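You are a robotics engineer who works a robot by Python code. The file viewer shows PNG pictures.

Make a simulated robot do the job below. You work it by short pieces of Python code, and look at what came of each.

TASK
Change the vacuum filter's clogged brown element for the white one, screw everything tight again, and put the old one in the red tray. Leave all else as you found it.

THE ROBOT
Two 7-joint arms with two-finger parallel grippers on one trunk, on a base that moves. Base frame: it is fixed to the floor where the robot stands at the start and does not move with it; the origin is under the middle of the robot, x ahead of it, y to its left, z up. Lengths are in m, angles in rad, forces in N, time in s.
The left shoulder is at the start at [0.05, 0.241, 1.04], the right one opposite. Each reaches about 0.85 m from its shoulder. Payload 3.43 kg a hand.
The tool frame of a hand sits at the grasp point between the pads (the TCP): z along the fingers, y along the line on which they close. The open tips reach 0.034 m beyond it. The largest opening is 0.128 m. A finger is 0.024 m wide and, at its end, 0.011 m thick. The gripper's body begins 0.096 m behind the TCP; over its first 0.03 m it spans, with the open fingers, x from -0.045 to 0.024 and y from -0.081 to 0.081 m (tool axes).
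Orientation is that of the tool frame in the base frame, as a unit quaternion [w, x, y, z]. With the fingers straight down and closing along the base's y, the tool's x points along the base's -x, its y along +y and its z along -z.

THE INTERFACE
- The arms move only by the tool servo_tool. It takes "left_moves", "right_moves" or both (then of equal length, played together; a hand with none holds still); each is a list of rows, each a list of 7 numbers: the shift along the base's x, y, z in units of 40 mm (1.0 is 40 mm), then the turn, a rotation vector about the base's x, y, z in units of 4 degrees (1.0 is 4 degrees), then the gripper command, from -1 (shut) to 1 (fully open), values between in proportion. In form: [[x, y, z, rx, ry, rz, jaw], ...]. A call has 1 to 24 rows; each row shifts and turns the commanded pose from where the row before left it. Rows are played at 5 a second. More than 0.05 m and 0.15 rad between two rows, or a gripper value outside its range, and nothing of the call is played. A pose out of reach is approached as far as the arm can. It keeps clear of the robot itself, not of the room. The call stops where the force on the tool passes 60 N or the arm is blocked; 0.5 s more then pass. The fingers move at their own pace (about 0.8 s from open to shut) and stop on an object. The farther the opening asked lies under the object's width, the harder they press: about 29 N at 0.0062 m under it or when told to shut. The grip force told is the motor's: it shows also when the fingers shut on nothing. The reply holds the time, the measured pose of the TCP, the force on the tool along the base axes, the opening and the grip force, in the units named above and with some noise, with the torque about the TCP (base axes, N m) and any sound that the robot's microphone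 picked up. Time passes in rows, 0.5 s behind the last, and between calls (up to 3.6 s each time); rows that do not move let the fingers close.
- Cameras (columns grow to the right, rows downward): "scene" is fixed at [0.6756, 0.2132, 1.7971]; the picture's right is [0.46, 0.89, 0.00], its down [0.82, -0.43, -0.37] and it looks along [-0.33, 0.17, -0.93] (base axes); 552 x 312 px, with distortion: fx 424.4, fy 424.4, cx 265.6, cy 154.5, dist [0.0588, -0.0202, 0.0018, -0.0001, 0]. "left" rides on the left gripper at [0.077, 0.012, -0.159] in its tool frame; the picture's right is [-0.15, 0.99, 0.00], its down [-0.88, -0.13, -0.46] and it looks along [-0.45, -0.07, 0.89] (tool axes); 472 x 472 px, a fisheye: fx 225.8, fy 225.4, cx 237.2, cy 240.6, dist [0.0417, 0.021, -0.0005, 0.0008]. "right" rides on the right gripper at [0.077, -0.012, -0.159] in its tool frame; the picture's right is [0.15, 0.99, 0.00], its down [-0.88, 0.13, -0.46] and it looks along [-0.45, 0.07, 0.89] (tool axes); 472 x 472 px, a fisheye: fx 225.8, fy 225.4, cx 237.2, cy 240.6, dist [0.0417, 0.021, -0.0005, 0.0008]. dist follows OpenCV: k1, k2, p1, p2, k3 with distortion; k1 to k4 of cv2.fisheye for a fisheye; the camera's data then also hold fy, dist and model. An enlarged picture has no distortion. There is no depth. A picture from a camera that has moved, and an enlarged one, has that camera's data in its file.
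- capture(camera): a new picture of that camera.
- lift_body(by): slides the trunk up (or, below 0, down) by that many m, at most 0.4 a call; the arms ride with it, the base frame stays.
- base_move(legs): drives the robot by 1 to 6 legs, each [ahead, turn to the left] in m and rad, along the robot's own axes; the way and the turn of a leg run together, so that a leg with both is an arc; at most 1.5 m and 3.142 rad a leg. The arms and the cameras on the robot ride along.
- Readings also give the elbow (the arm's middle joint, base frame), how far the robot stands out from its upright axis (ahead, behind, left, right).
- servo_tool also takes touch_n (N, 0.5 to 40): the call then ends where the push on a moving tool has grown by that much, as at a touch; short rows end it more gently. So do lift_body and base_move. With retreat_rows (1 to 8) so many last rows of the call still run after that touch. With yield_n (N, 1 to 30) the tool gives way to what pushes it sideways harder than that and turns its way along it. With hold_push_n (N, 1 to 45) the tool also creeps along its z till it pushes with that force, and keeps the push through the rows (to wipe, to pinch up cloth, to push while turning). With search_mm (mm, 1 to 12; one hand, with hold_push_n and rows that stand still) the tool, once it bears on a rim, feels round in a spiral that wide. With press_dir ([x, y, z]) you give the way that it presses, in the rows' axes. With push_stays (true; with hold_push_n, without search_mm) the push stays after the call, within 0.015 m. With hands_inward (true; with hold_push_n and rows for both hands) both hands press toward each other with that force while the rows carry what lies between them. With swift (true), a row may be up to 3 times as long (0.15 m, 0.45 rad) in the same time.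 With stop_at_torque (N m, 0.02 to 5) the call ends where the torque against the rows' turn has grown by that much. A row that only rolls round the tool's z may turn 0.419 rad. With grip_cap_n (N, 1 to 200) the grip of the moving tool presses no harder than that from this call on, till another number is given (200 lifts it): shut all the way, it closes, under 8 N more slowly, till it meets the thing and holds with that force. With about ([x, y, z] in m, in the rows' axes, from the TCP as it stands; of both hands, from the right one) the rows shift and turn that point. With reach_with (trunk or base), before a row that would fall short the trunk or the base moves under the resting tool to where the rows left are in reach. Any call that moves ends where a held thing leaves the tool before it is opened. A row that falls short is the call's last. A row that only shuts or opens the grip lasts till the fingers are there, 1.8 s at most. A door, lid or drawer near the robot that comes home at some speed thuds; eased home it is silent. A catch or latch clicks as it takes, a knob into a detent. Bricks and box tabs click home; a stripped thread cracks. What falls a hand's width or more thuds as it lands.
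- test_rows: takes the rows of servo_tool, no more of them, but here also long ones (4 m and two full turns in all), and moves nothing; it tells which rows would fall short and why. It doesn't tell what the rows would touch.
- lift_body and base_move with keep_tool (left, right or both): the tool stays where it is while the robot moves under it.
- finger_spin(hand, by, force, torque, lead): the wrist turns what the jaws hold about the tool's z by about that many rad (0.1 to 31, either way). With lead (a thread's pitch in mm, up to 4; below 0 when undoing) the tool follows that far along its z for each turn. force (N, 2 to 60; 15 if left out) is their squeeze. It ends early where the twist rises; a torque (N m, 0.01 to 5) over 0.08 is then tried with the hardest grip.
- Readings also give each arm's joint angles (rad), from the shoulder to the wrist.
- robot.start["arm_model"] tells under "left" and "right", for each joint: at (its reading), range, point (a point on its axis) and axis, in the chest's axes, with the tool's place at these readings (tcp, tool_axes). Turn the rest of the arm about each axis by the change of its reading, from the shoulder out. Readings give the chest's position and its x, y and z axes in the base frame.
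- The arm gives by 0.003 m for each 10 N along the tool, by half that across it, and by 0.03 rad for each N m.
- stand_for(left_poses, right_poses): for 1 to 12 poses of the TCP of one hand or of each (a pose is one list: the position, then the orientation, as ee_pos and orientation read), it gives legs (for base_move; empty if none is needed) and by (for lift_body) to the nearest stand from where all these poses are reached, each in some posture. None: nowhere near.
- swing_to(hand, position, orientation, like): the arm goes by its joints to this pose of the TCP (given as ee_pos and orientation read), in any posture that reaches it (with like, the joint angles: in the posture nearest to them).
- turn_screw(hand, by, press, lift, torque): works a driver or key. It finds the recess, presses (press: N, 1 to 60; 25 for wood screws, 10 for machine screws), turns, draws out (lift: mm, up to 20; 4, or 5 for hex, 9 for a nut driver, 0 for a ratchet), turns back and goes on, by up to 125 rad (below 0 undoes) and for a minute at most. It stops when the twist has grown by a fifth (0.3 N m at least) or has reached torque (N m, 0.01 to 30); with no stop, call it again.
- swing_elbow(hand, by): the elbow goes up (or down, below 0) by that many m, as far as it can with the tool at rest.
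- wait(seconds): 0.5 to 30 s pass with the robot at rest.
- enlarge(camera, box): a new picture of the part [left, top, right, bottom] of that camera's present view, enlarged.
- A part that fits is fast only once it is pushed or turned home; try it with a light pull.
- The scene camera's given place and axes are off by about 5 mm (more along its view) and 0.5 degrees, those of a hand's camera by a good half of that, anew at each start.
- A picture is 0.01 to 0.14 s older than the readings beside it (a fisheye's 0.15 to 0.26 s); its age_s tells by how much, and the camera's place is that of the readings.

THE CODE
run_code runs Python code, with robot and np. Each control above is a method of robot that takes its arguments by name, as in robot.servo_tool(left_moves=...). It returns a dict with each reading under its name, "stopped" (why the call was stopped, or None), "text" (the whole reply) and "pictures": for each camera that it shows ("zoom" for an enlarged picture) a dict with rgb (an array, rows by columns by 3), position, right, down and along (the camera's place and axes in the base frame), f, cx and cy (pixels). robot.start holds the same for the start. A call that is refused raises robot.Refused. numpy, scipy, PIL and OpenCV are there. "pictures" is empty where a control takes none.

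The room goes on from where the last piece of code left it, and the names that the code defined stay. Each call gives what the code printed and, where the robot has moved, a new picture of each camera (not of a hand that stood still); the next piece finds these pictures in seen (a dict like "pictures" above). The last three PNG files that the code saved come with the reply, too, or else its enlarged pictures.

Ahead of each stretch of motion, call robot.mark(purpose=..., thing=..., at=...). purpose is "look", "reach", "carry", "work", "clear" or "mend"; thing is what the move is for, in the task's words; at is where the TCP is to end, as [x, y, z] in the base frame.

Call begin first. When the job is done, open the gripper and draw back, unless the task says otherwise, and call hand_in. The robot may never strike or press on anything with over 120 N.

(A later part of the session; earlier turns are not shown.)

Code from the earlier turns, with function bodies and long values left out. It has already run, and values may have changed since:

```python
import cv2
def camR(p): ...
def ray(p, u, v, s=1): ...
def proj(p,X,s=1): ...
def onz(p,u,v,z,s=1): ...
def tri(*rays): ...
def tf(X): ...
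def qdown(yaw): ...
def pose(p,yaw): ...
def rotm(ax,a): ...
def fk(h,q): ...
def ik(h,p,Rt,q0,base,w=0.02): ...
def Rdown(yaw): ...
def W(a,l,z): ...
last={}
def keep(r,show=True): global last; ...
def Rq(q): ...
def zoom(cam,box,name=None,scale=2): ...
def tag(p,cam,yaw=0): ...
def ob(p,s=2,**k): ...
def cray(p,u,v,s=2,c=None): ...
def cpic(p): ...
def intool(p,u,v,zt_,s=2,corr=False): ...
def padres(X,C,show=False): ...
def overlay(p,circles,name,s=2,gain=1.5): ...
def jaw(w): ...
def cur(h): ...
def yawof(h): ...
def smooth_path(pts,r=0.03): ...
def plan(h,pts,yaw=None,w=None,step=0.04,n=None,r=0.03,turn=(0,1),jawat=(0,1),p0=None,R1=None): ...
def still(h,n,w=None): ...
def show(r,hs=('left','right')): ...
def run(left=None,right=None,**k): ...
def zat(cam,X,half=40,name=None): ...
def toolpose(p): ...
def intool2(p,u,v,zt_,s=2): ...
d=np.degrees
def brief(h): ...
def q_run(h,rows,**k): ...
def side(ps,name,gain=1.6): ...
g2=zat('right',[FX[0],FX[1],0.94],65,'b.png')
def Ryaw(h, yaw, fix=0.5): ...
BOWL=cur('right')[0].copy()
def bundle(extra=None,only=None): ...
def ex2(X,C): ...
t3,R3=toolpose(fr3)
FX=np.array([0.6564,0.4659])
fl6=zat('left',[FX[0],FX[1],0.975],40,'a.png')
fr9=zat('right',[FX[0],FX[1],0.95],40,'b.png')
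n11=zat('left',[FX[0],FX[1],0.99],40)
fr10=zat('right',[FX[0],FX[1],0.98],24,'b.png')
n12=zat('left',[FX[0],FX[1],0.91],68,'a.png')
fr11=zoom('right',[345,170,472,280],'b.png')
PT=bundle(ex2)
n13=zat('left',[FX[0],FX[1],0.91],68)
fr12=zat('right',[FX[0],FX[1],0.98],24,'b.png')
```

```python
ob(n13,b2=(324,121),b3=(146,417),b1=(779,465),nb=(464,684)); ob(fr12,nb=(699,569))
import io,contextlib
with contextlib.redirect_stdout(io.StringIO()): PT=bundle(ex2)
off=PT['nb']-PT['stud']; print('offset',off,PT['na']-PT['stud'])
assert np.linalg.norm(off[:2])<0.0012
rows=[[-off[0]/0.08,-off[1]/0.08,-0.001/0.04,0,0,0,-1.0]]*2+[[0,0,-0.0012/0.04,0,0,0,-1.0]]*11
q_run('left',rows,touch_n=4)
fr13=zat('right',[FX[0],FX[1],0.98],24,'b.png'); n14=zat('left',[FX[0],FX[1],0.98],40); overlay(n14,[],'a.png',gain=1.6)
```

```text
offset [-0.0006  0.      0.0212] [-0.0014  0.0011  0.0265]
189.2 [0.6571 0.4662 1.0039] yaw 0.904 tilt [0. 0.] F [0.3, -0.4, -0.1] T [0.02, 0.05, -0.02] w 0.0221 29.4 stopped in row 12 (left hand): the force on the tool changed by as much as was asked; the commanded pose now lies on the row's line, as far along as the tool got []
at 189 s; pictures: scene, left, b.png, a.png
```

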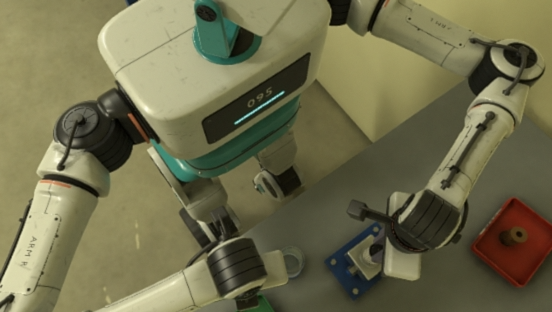

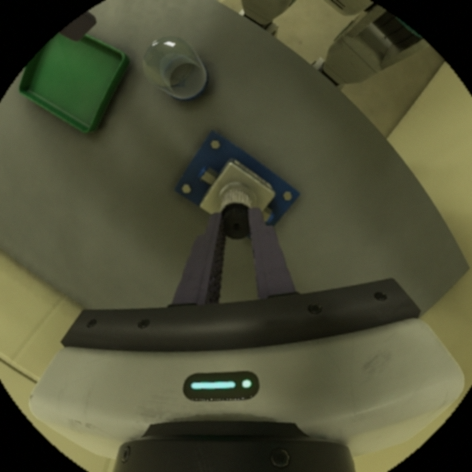

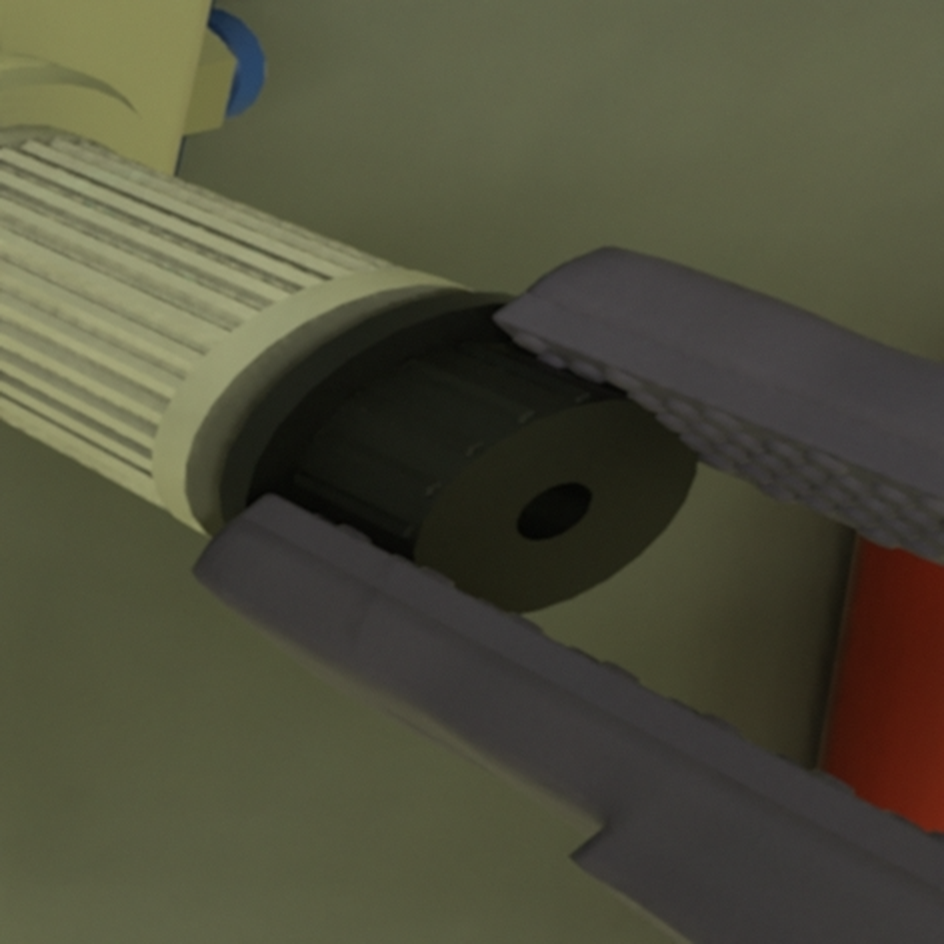

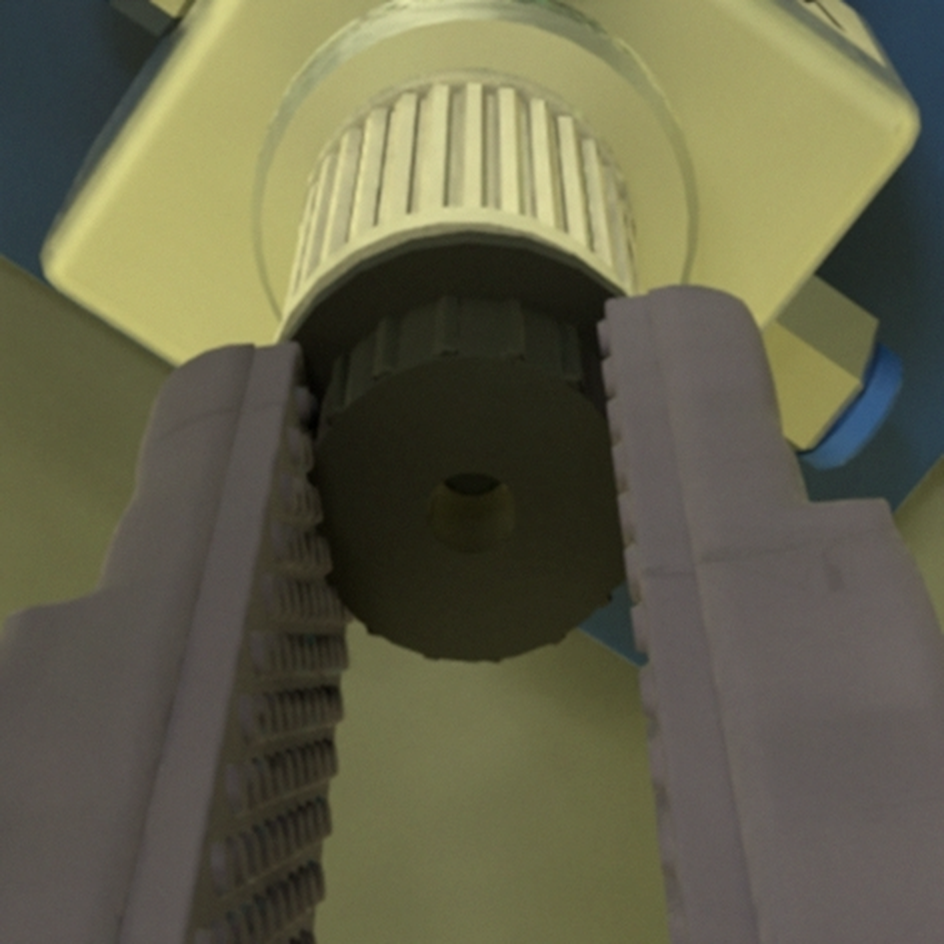

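```python
def nuttop(p,u,v,s=2):
    o,dd=cray(p,u,v,s); c=PT['stud']; t=((c[:2]-o[:2])@dd[:2])/(dd[:2]@dd[:2]); return o+t*dd
print(nuttop(fr13,554,511),nuttop(fr12,699,569),nuttop(fr9,587,559),nuttop(fr10,349,425))
robot.mark(purpose='work',thing="filter's knurled nut (screw tight)",at=[float(FX[0]),float(FX[1]),0.9995])
q_run('left',[[0,0,0,0,0,d(-0.2)/4,-1.0]]*12,hold_push_n=3,stop_at_torque=0.12)
fr14=zat('right',[FX[0],FX[1],0.98],24,'b.png')
```

```text
[0.657  0.4652 0.9886] [0.6565 0.4655 1.001 ] [0.6572 0.4651 0.98  ] [0.6578 0.4648 0.9683]
192.1 [0.6567 0.4648 1.0037] yaw -1.504 tilt [ 0.0001 -0.0028] F [-0.5, -2.2, 2.6] T [0.02, -0.03, 0.05] w 0.0221 29.5 None []
at 192 s; pictures: scene, left, b.png
```

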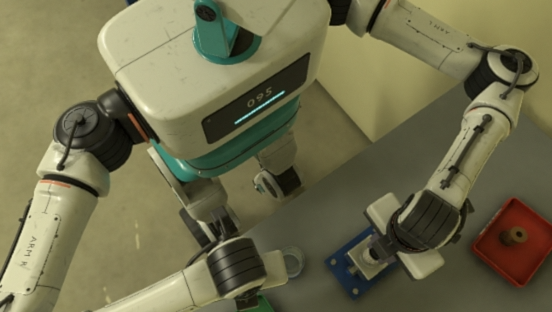

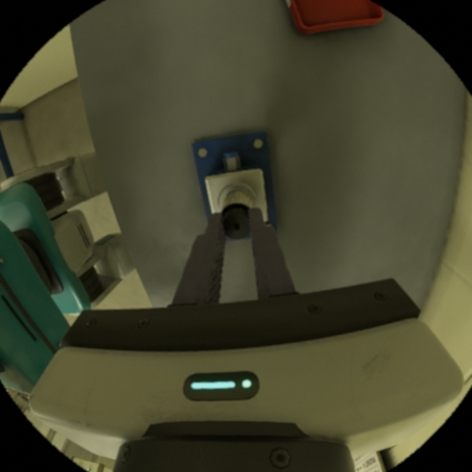

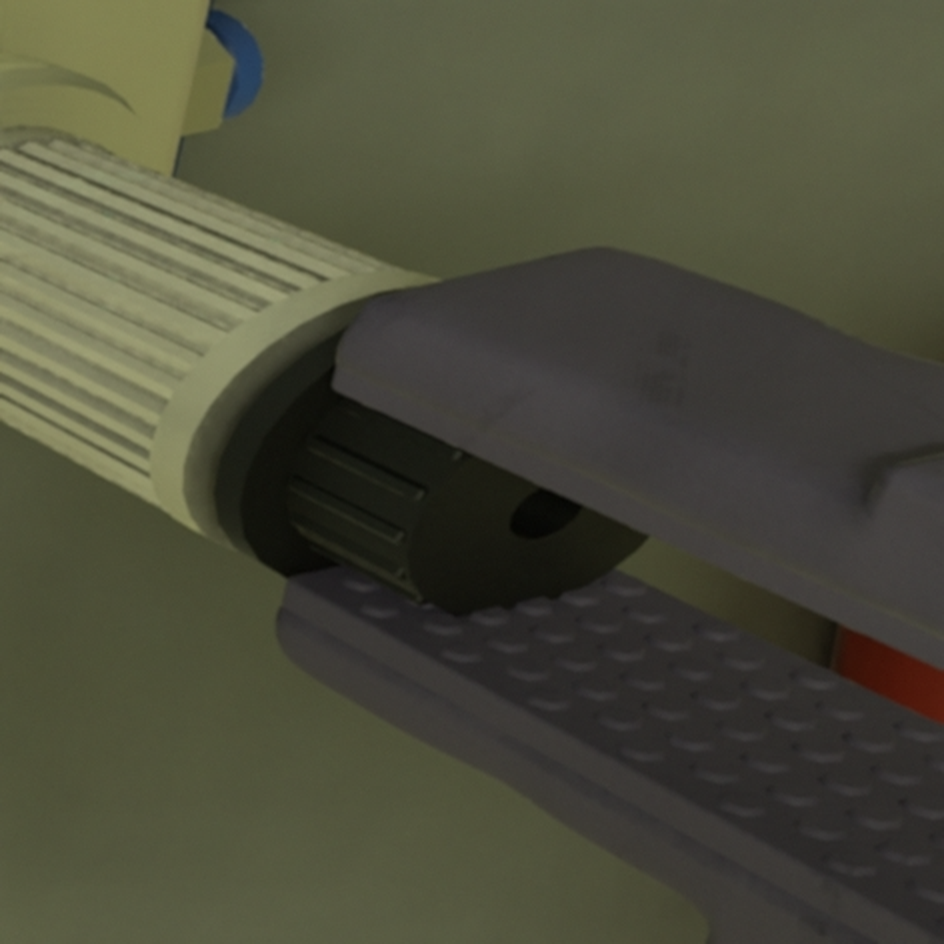

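```python
q_run('left',[[-0.0001/0.04,-0.0002/0.04,0.0017/0.04,0,0,0,-1.0]])
r=robot.finger_spin(hand='left',by=31,force=20,torque=0.2,lead=1.0); keep(r,False); show(r,['left'])
fr15=zat('right',[FX[0],FX[1],0.98],24,'b.png'); n15=zat('left',[FX[0],FX[1],0.975],40); side([fl6,n15],'a.png')
```

```text
192.4 [0.6567 0.4647 1.0037] yaw -1.504 tilt [ 0.0015 -0.0014] F [-2.0, 0.3, -1.6] T [-0.03, -0.16, -0.05] w 0.0221 28.9 None []
clock: 249.4
left_ee_pos: [0.6573, 0.4646, 0.9995]
left_orientation: [0.002, 0.691, 0.723, -0.003]
left_contact_force: [-0.2, 0.0, 0.3]
left_mean force: [-0.09, 0.24, 0.22]
left_wrist_torque: [0.0, 0.01, -0.04]
left_grip_width: 0.0353
left_gripper_force: 0.1
left_joint angles: [1.274, 0.316, -1.073, 1.698, 1.325, -1.986, -0.424]
chest position: [0.2293, 0.3329, 1.1975]
fingers rolled: 22.986
strokes: 10
stopped: the twist at the wrist rose to the torque asked for
at 249 s; pictures: scene, left, b.png, a.png
```

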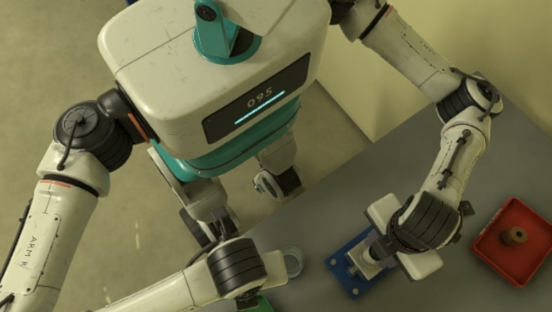

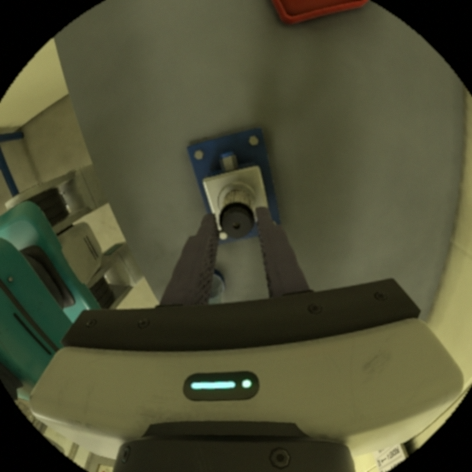

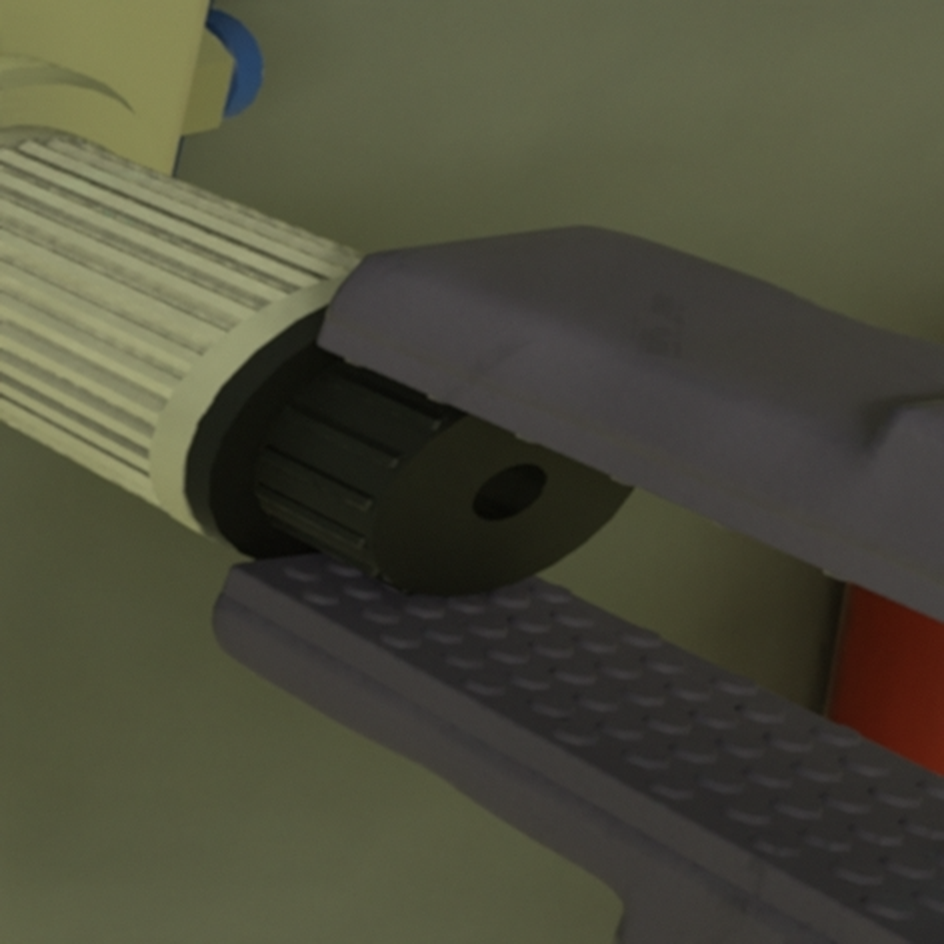

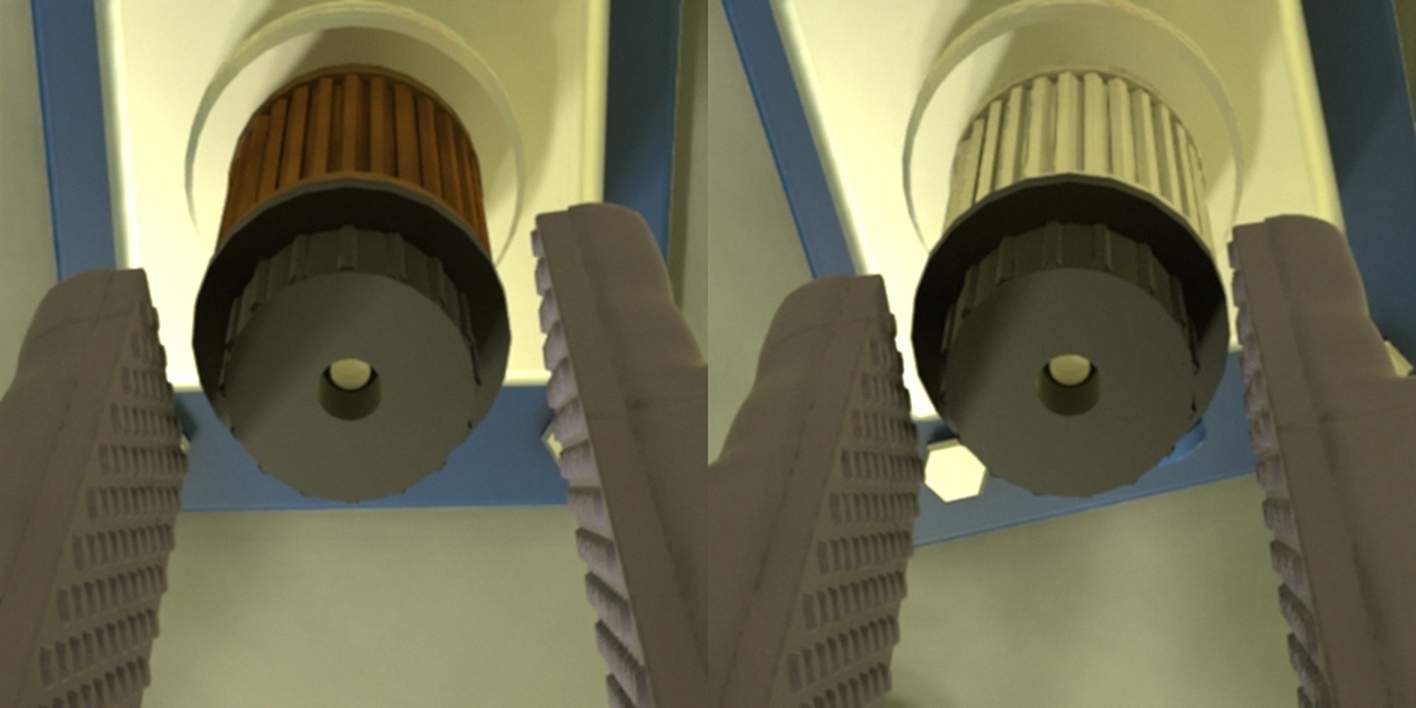

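```python
q_run('left',[[-0.0003/0.04,0.0004/0.04,0,0,0,0,jaw(0.03)],[0,0,0,0,0,0,-1.0]])
a0=zat('right',[FX[0],FX[1],0.98],24); c0=zat('left',[FX[0],FX[1],0.975],40)
if last['left_grip_width']<0.027:
    q_run('left',[[0,0,0,0,0,d(-0.035)/4,-1.0]]*14,stop_at_torque=0.28)
a1=zat('right',[FX[0],FX[1],0.98],24); c1=zat('left',[FX[0],FX[1],0.975],40)
side([fr15,a0,a1],'b.png',2.0); side([c0,c1],'a.png')
```

```text
250.2 [0.6573 0.4644 0.9994] yaw -1.526 tilt [-0.0013 -0.0071] F [-0.8, 0.4, -0.2] T [-0.1, 0.0, -0.04] w 0.0221 29.2 None []
252.0 [0.6572 0.4644 0.9994] yaw -1.634 tilt [-0.0031 -0.0084] F [1.1, 0.8, 0.2] T [-0.2, 0.14, -0.11] w 0.0221 29.1 stopped in row 4 (left hand): the torque grew by the amount asked; the commanded pose is now the measured one []
at 252 s; pictures: scene, left, a.png
```

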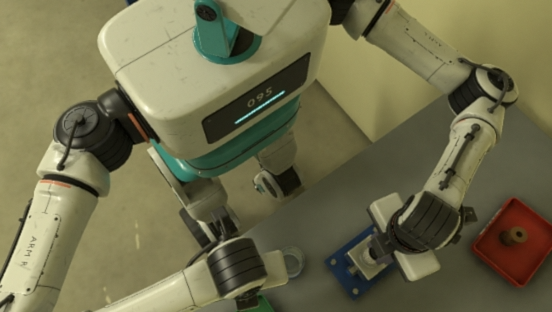

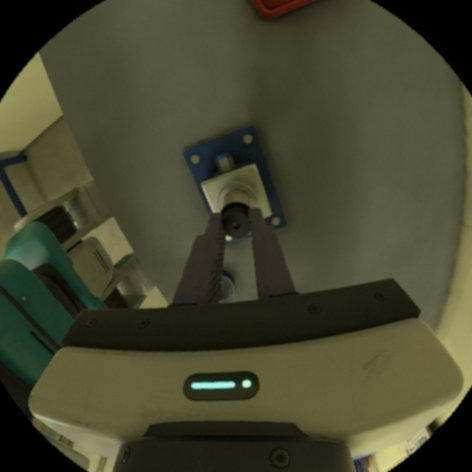

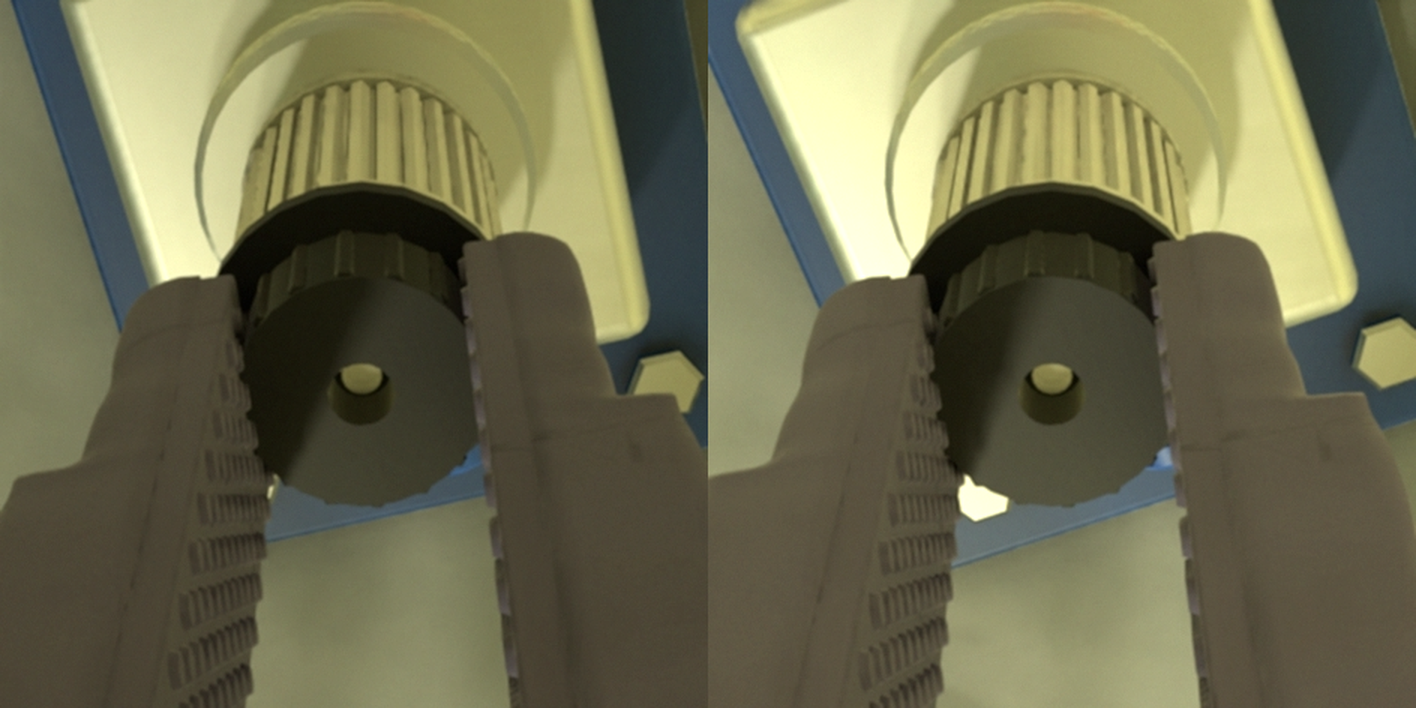

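```python
for i in range(5):
    q_run('left',[[0,0,0,0,0,d(-0.05)/4,-1.0]])
    if last['left_wrist_torque'][2]>0.27 or last['left_grip_width']>0.0228 or last['stopped']: break
a2=zat('right',[FX[0],FX[1],0.98],24); c2=zat('left',[FX[0],FX[1],0.975],40)
side([c1,c2],'a.png'); side([a1,a2],'b.png',2.0)
```

```text
252.6 [0.6571 0.4644 0.9993] yaw -1.67 tilt [-0.0046 -0.0069] F [-1.4, -0.8, 1.0] T [0.05, -0.1, 0.31] w 0.0221 29.2 None []
at 253 s; pictures: scene, a.png, b.png
```

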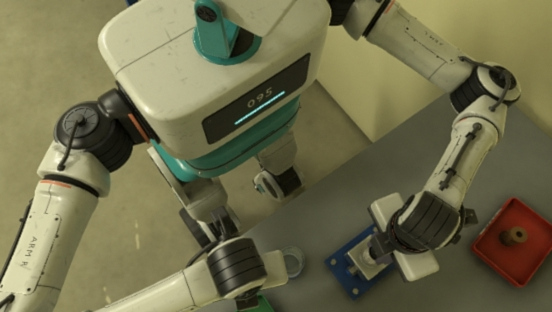

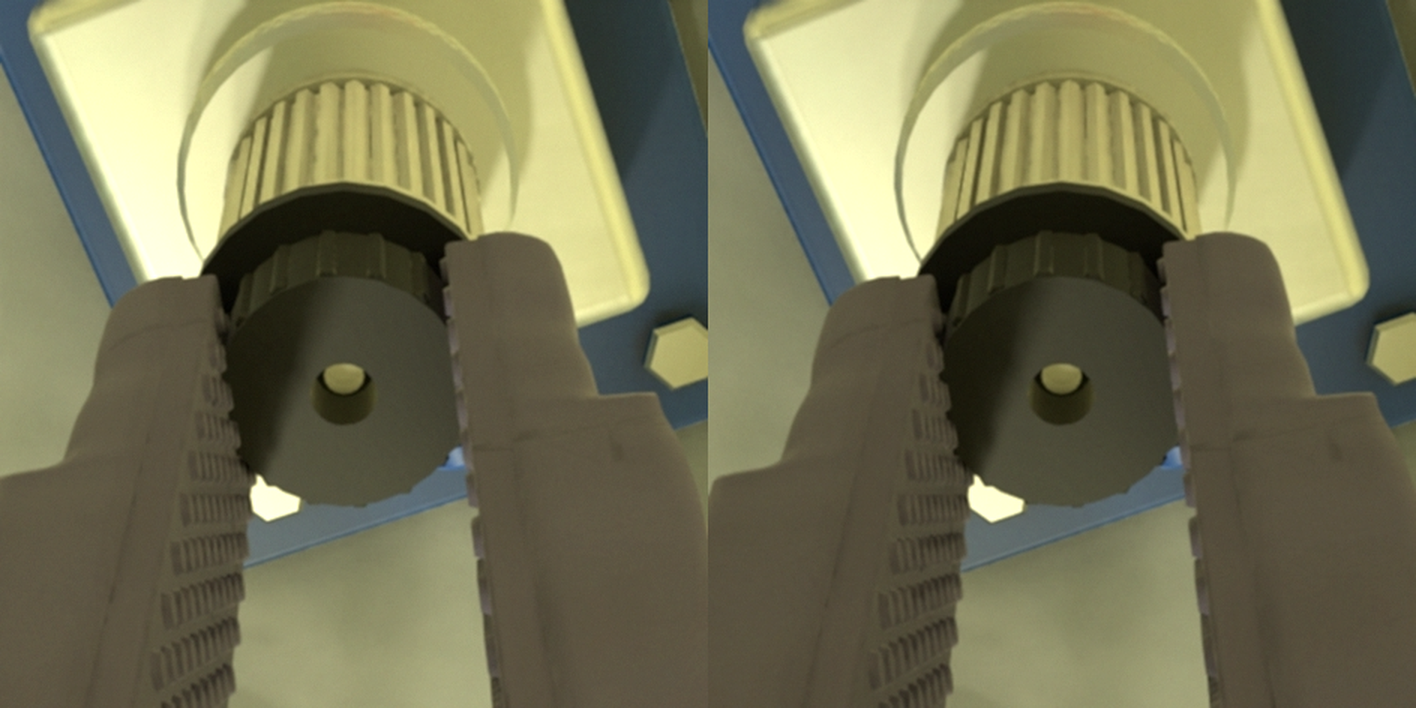

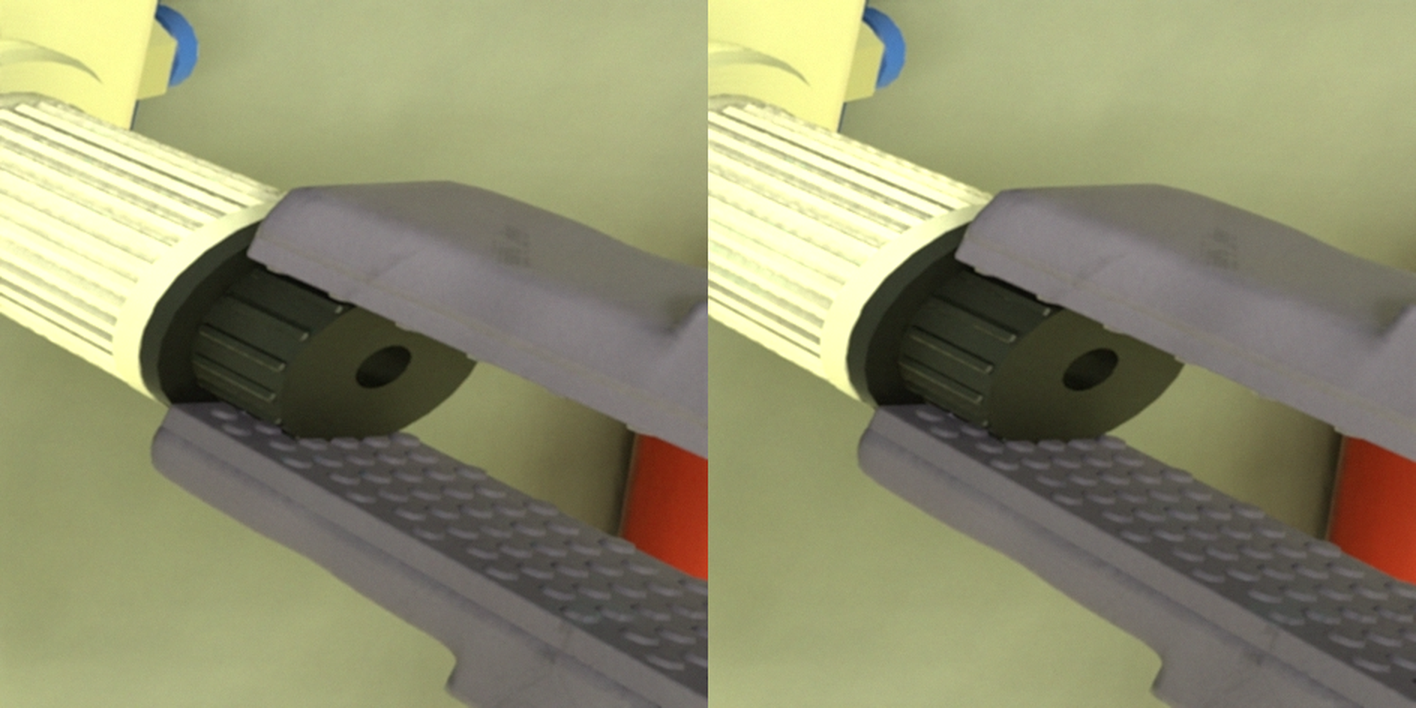

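```python
b2_=zat('right',[BOWL[0],BOWL[1],0.89],42)
overlay(b2_,[([BOWL[0],BOWL[1],0.8555],0.0285,'red'),([BOWL[0],BOWL[1],0.8705],0.0285,'yellow'),([BOWL[0],BOWL[1],0.937],0.0272,'cyan')],'c.png')
p=cur('left')[0]; q=cur('right')[0]
robot.mark(purpose='clear',thing="filter's knurled nut",at=[0.62,0.725,1.04])
q_run('left',still('left',1,0.045))
ll=plan('left',[[p[0],p[1],1.045],[0.62,0.725,1.04]],R1=Ryaw('left',-0.2,0.5),r=0.022,n=14,turn=(0.08,1))
BX=np.array([0.5915,0.3139])
rr=still('right',7)+plan('right',[[BX[0],BX[1],1.0],[BX[0],BX[1],0.921]],R1=Ryaw('right',0.4,0.5),r=0.025,n=11,turn=(0,0.85),p0=[0.6005,0.2142,1.0205])
ll+= [[0.]*6+[ll[-1][6]]]*(len(rr)-len(ll))
gap=np.linalg.norm((p+np.cumsum(np.array(ll)[:,:3],0)*0.04-q-np.cumsum(np.array(rr)[:,:3],0)*0.04)[:,:2],axis=1); print(len(ll),len(rr),gap.min())
t=robot.test_rows(left_moves=ll,right_moves=rr)['text']; print(t)
assert gap.min()>0.235 and 'every row' in t
robot.mark(purpose='reach',thing="vacuum filter's clear bowl",at=[float(BX[0]),float(BX[1]),0.921])
run(left=ll,right=rr)
b3_=zat('right',[BX[0],BX[1],0.90],65)
t3=toolpose(b3_)[0]
overlay(b3_,[([t3[0],t3[1],0.8555],0.0285,'red'),([t3[0],t3[1],0.8705],0.0285,'yellow'),([t3[0],t3[1],0.937],0.0272,'cyan')],'a.png')
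fl9=zat('left',[FX[0],FX[1],0.945],36,'b.png')
```

```text
253.1 [0.6572 0.4644 0.9993] yaw -1.676 tilt [-0.0033 -0.0083] F [-0.2, -0.6, 0.1] T [-0.01, 0.02, 0.0] w 0.0455 0.1 None [('left_mean force', [-0.1, -0.34, -0.05]), ('right_mean force', [0.09, -0.23, -0.13])]
18 18 0.25707666013346064
every row is in reach
Traceback (most recent call last):
  File "code54", line 15, in <module>
    run(left=ll,right=rr)
    ~~~^^^^^^^^^^^^^^^^^^
  File "code19", line 43, in run
    r=robot.servo_tool(**a,**k); keep(r,False)
Refused: row 4 steps farther than a row can; nothing moved
at 253 s; pictures: scene, left, c.png
```

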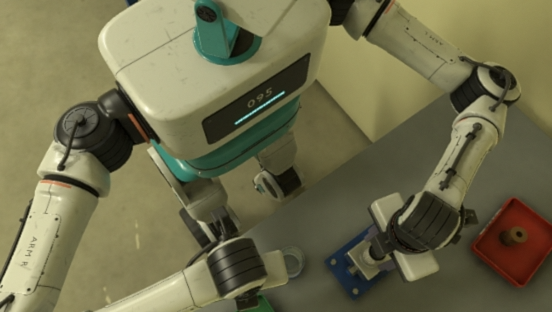

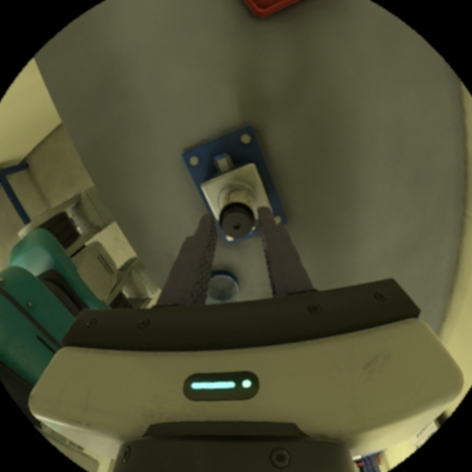

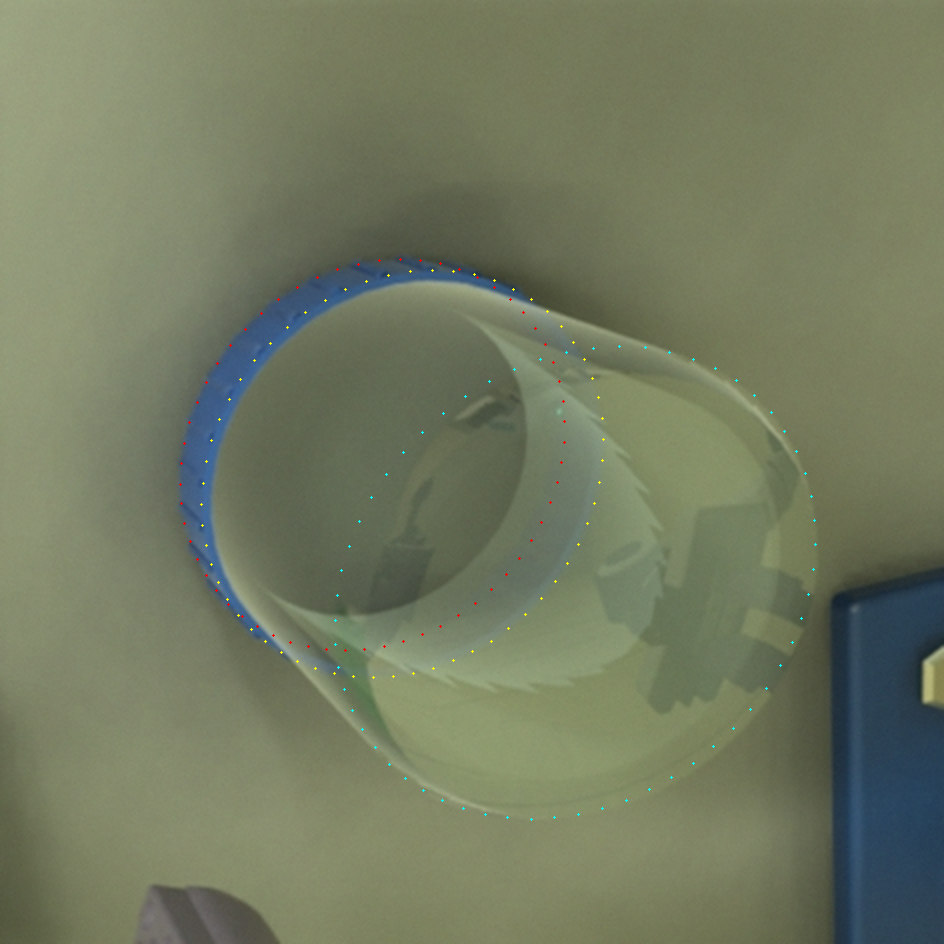

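```python
p=cur('left')[0]; q=cur('right')[0]
ll=plan('left',[[p[0],p[1],1.045],[0.62,0.725,1.04]],R1=Ryaw('left',-0.2,0.5),r=0.022,n=16,turn=(0.08,1))
BX=np.array([0.5917,0.3140])
rr=still('right',8)+plan('right',[[BX[0],BX[1],1.005],[BX[0],BX[1],0.921]],R1=Ryaw('right',0.4,0.5),r=0.025,n=11,turn=(0,0.85),p0=[0.6005,0.2142,1.0205])
ll+= [[0.]*6+[ll[-1][6]]]*(len(rr)-len(ll))
gap=np.linalg.norm((p+np.cumsum(np.array(ll)[:,:3],0)*0.04-q-np.cumsum(np.array(rr)[:,:3],0)*0.04)[:,:2],axis=1); print(len(ll),len(rr),gap.min())
t=robot.test_rows(left_moves=ll,right_moves=rr)['text']; print(t)
assert gap.min()>0.235 and 'every row' in t
robot.mark(purpose='reach',thing="vacuum filter's clear bowl",at=[float(BX[0]),float(BX[1]),0.921])
run(left=ll,right=rr)
b3_=zat('right',[BX[0],BX[1],0.90],65)
t3=toolpose(b3_)[0]
overlay(b3_,[([t3[0],t3[1],0.8555],0.0285,'red'),([t3[0],t3[1],0.8705],0.0285,'yellow'),([t3[0],t3[1],0.937],0.0272,'cyan')],'a.png')
fl9=zat('left',[FX[0],FX[1],0.945],36,'b.png')
```

```text
19 19 0.2569650949059035
every row is in reach
clock: 257.2
left_ee_pos: [0.6193, 0.7259, 1.0413]
left_orientation: [0.003, 0.105, 0.994, -0.002]
left_contact_force: [-0.4, -0.5, -0.9]
left_wrist_torque: [-0.02, 0.04, -0.03]
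left_grip_width: 0.0455
left_gripper_force: 0.0
left_joint angles: [1.646, 1.082, -1.408, 1.792, 1.66, -1.778, 0.354]
right_ee_pos: [0.591, 0.3113, 0.9184]
right_orientation: [0.0, -0.198, 0.98, -0.001]
right_contact_force: [-0.4, 0.3, -0.1]
right_wrist_torque: [0.0, -0.02, -0.01]
right_grip_width: 0.0775
right_gripper_force: 0.0
right_joint angles: [1.491, 0.513, -1.625, 2.063, -1.677, 1.524, -1.827]
left joints allow a turn about the tool's z of: [3.316, -2.618]
right joints allow a turn about the tool's z of: [4.887, -1.047]
chest position: [0.2288, 0.3334, 1.1968]
at 257 s; pictures: scene, right, left, a.png, b.png
```

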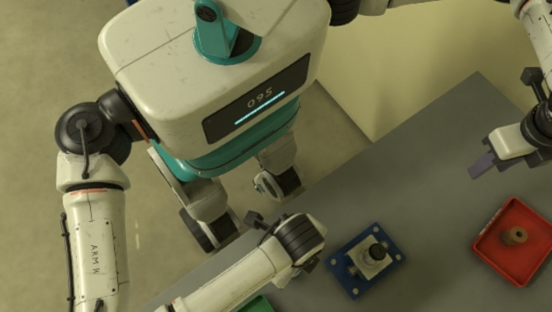

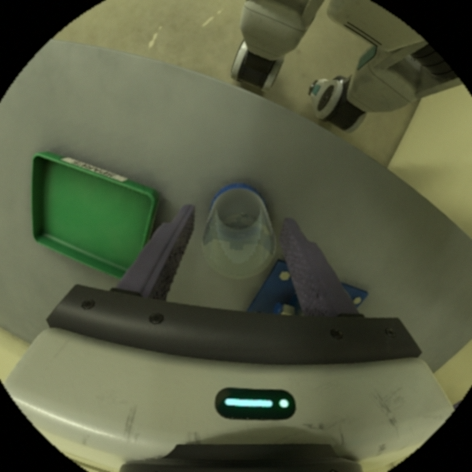

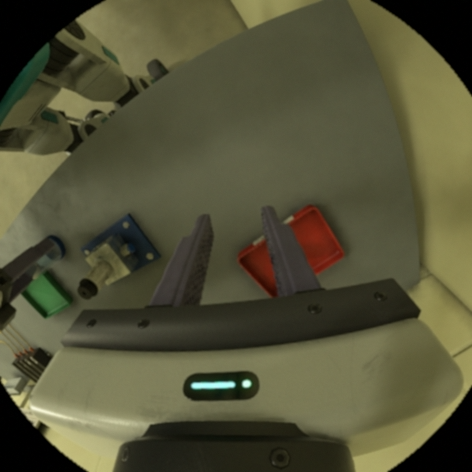

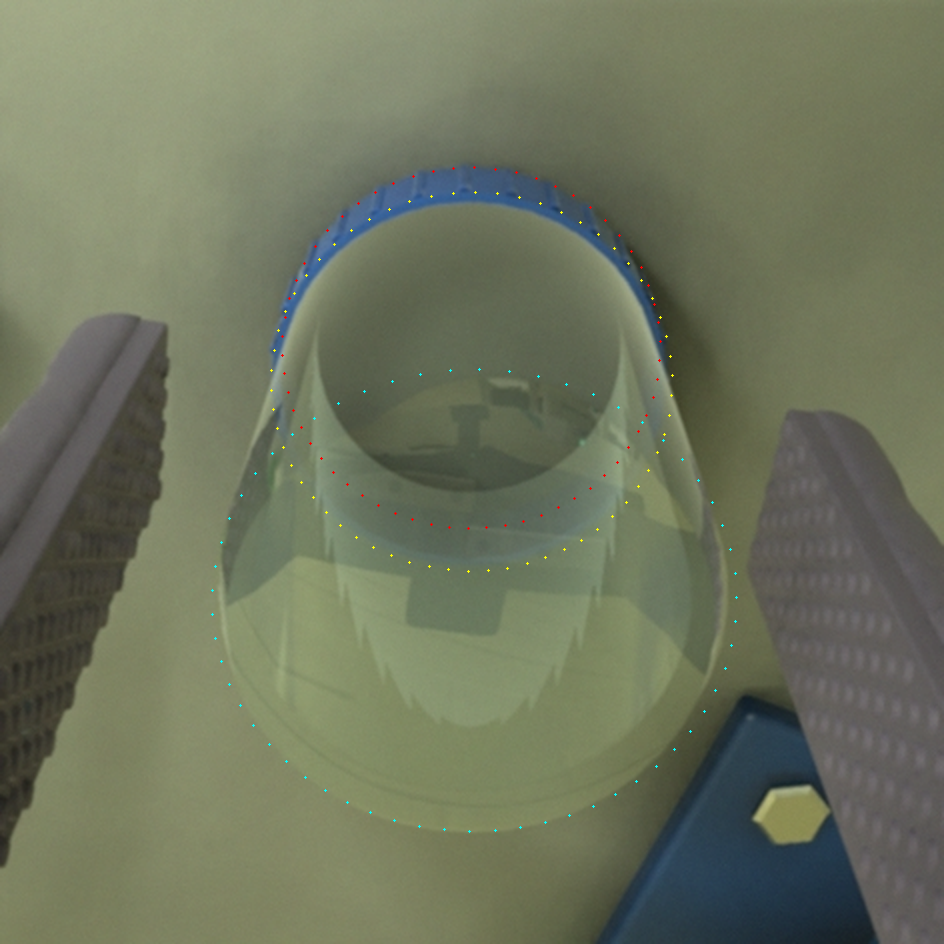

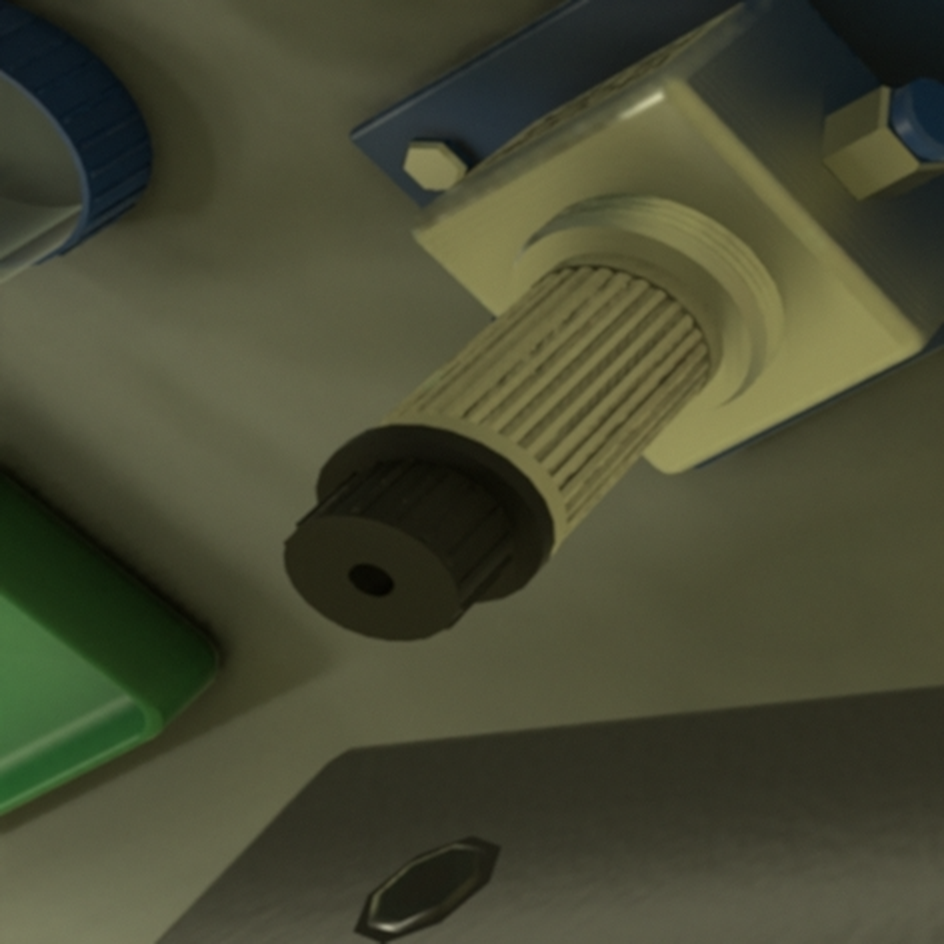

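```python
print(t3)
q_run('right',[[0,0,0,0,0,0,jaw(0.06)],[0,0,0,0,0,0,-1.0]])
assert 0.05<last['right_grip_width']<0.058
b4_=zat('right',[BX[0],BX[1],0.90],65); print(toolpose(b4_)[0])
p=(cur('right')[0]+toolpose(b4_)[0]+np.array([BX[0],BX[1],0.921]))/3
FX=np.array([0.6562,0.4659])
rr=plan('right',[[p[0],p[1],1.085],[FX[0],FX[1],1.09],[FX[0],FX[1],0.992]],R1=Ryaw('right',0.6,0),r=0.03,step=0.028,turn=(0.3,0.7),p0=p)
print(len(rr),robot.test_rows(right_moves=rr)['text'])
robot.mark(purpose='carry',thing="vacuum filter's clear bowl back onto the filter",at=[float(FX[0]),float(FX[1]),0.98])
q_run('right',rr)
b5_=zat('right',[FX[0],FX[1],0.92],80); t5=toolpose(b5_)[0]; print(t5)
zb=t5[2]-0.064
overlay(b5_,[([FX[0],FX[1],zb],0.0285,'red'),([FX[0],FX[1],zb+0.015],0.0285,'yellow'),([FX[0],FX[1],zb+0.08],0.0268,'cyan'),([FX[0],FX[1],0.984],0.003,'magenta')]+[(PT[k],0.002,'lime') for k in('b1','b2','b3','b4')],'a.png')
fl10=zat('left',[FX[0],FX[1],0.945],36)
overlay(fl10,[([FX[0],FX[1],zb],0.0285,'red'),([FX[0],FX[1],zb+0.015],0.0285,'yellow'),([FX[0],FX[1],zb+0.08],0.0268,'cyan')]+[(PT[k],0.002,'lime') for k in('b1','b2','b3','b4')],'b.png')
```

```text
[0.5916 0.3128 0.9202]
258.7 [0.5905 0.3124 0.9189] yaw 0.399 tilt [ 0.0004 -0.002 ] F [0.3, -0.7, -0.4] T [-0.03, 0.03, 0.02] w 0.0545 28.5 None [('left_mean force', [0.04, -0.07, -0.16]), ('right_mean force', [-0.01, -0.13, 0.27])]
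[0.5905 0.3146 0.9202]
20 every row is in reach
263.0 [0.6565 0.4659 0.9922] yaw 0.597 tilt [-0.0019 -0.0006] F [-0.4, 0.2, -1.2] T [-0.03, 0.03, 0.0] w 0.0545 29.4 None []
[0.6561 0.4647 0.9933]
at 263 s; pictures: scene, right, a.png, b.png
```

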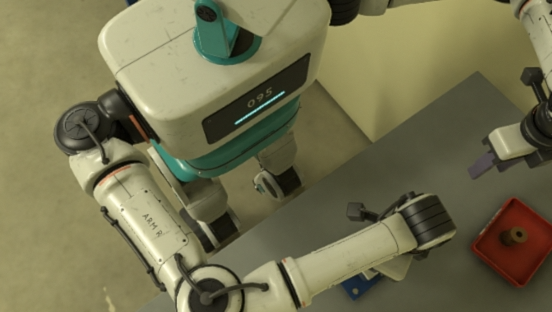

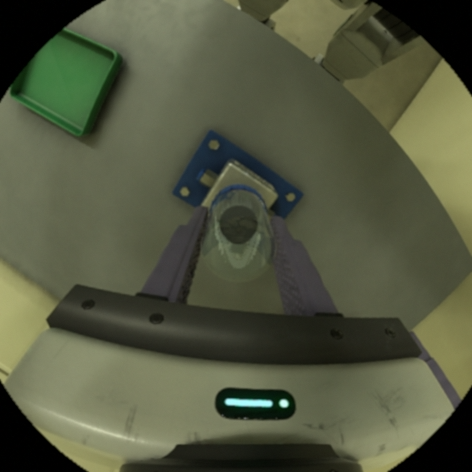

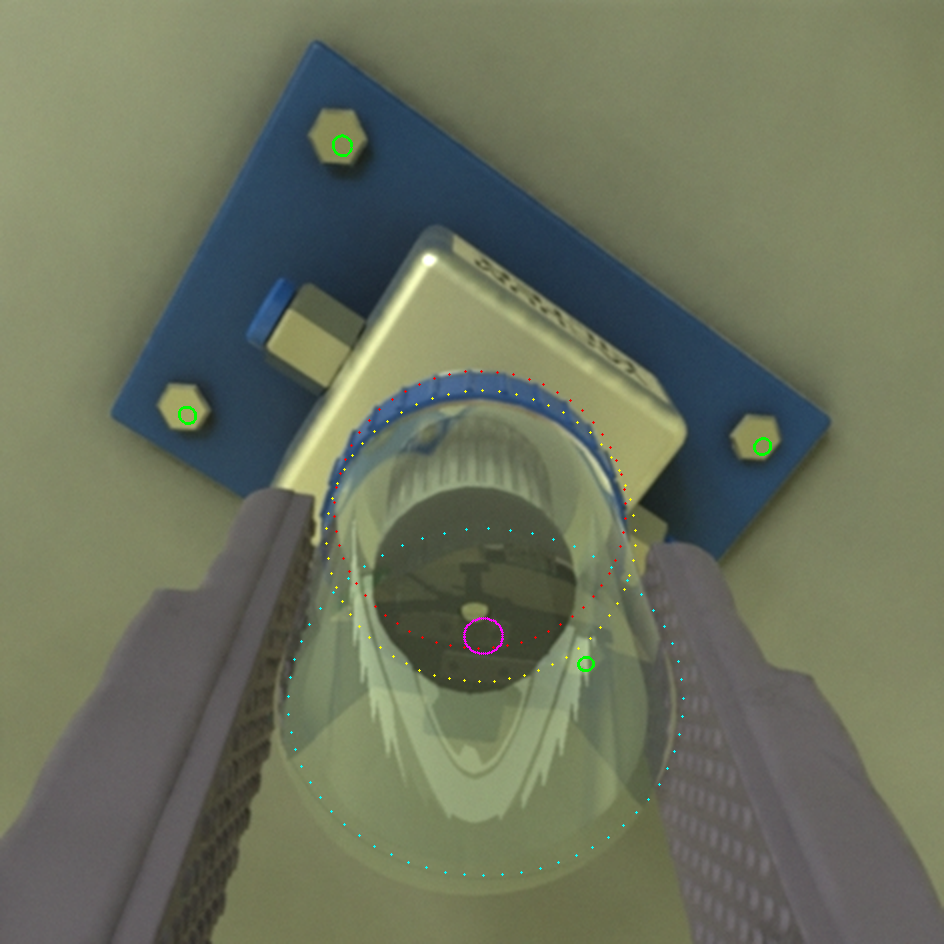

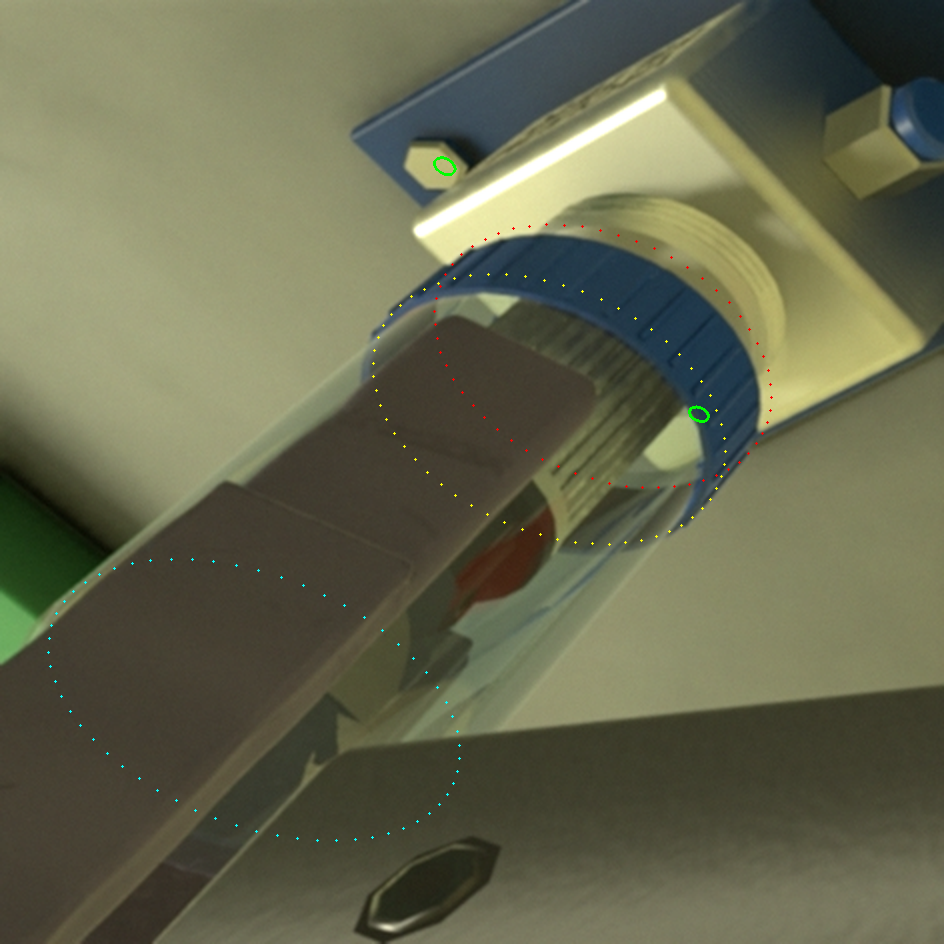

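```python
def reproject(src,dst):
    # show src with dst's intrinsics (same camera frame)
    k=dst['f']/src['f']; M=np.array([[k,0,dst['cx']-k*src['cx']],[0,k,dst['cy']-k*src['cy']]])
    return {'rgb':cv2.warpAffine(src['rgb'],M,(472,472),flags=cv2.INTER_CUBIC)}
b6_=zoom('right',[180,172,300,292])
side([reproject(b3_,b6_),reproject(b4_,b6_)],'a.png'); side([reproject(g2,b6_),b6_],'b.png')
fl11=zoom('left',[60,200,170,300]); overlay(fl11,[],'c.png')
```

```text
at 263 s; pictures: a.png, b.png, c.png
```

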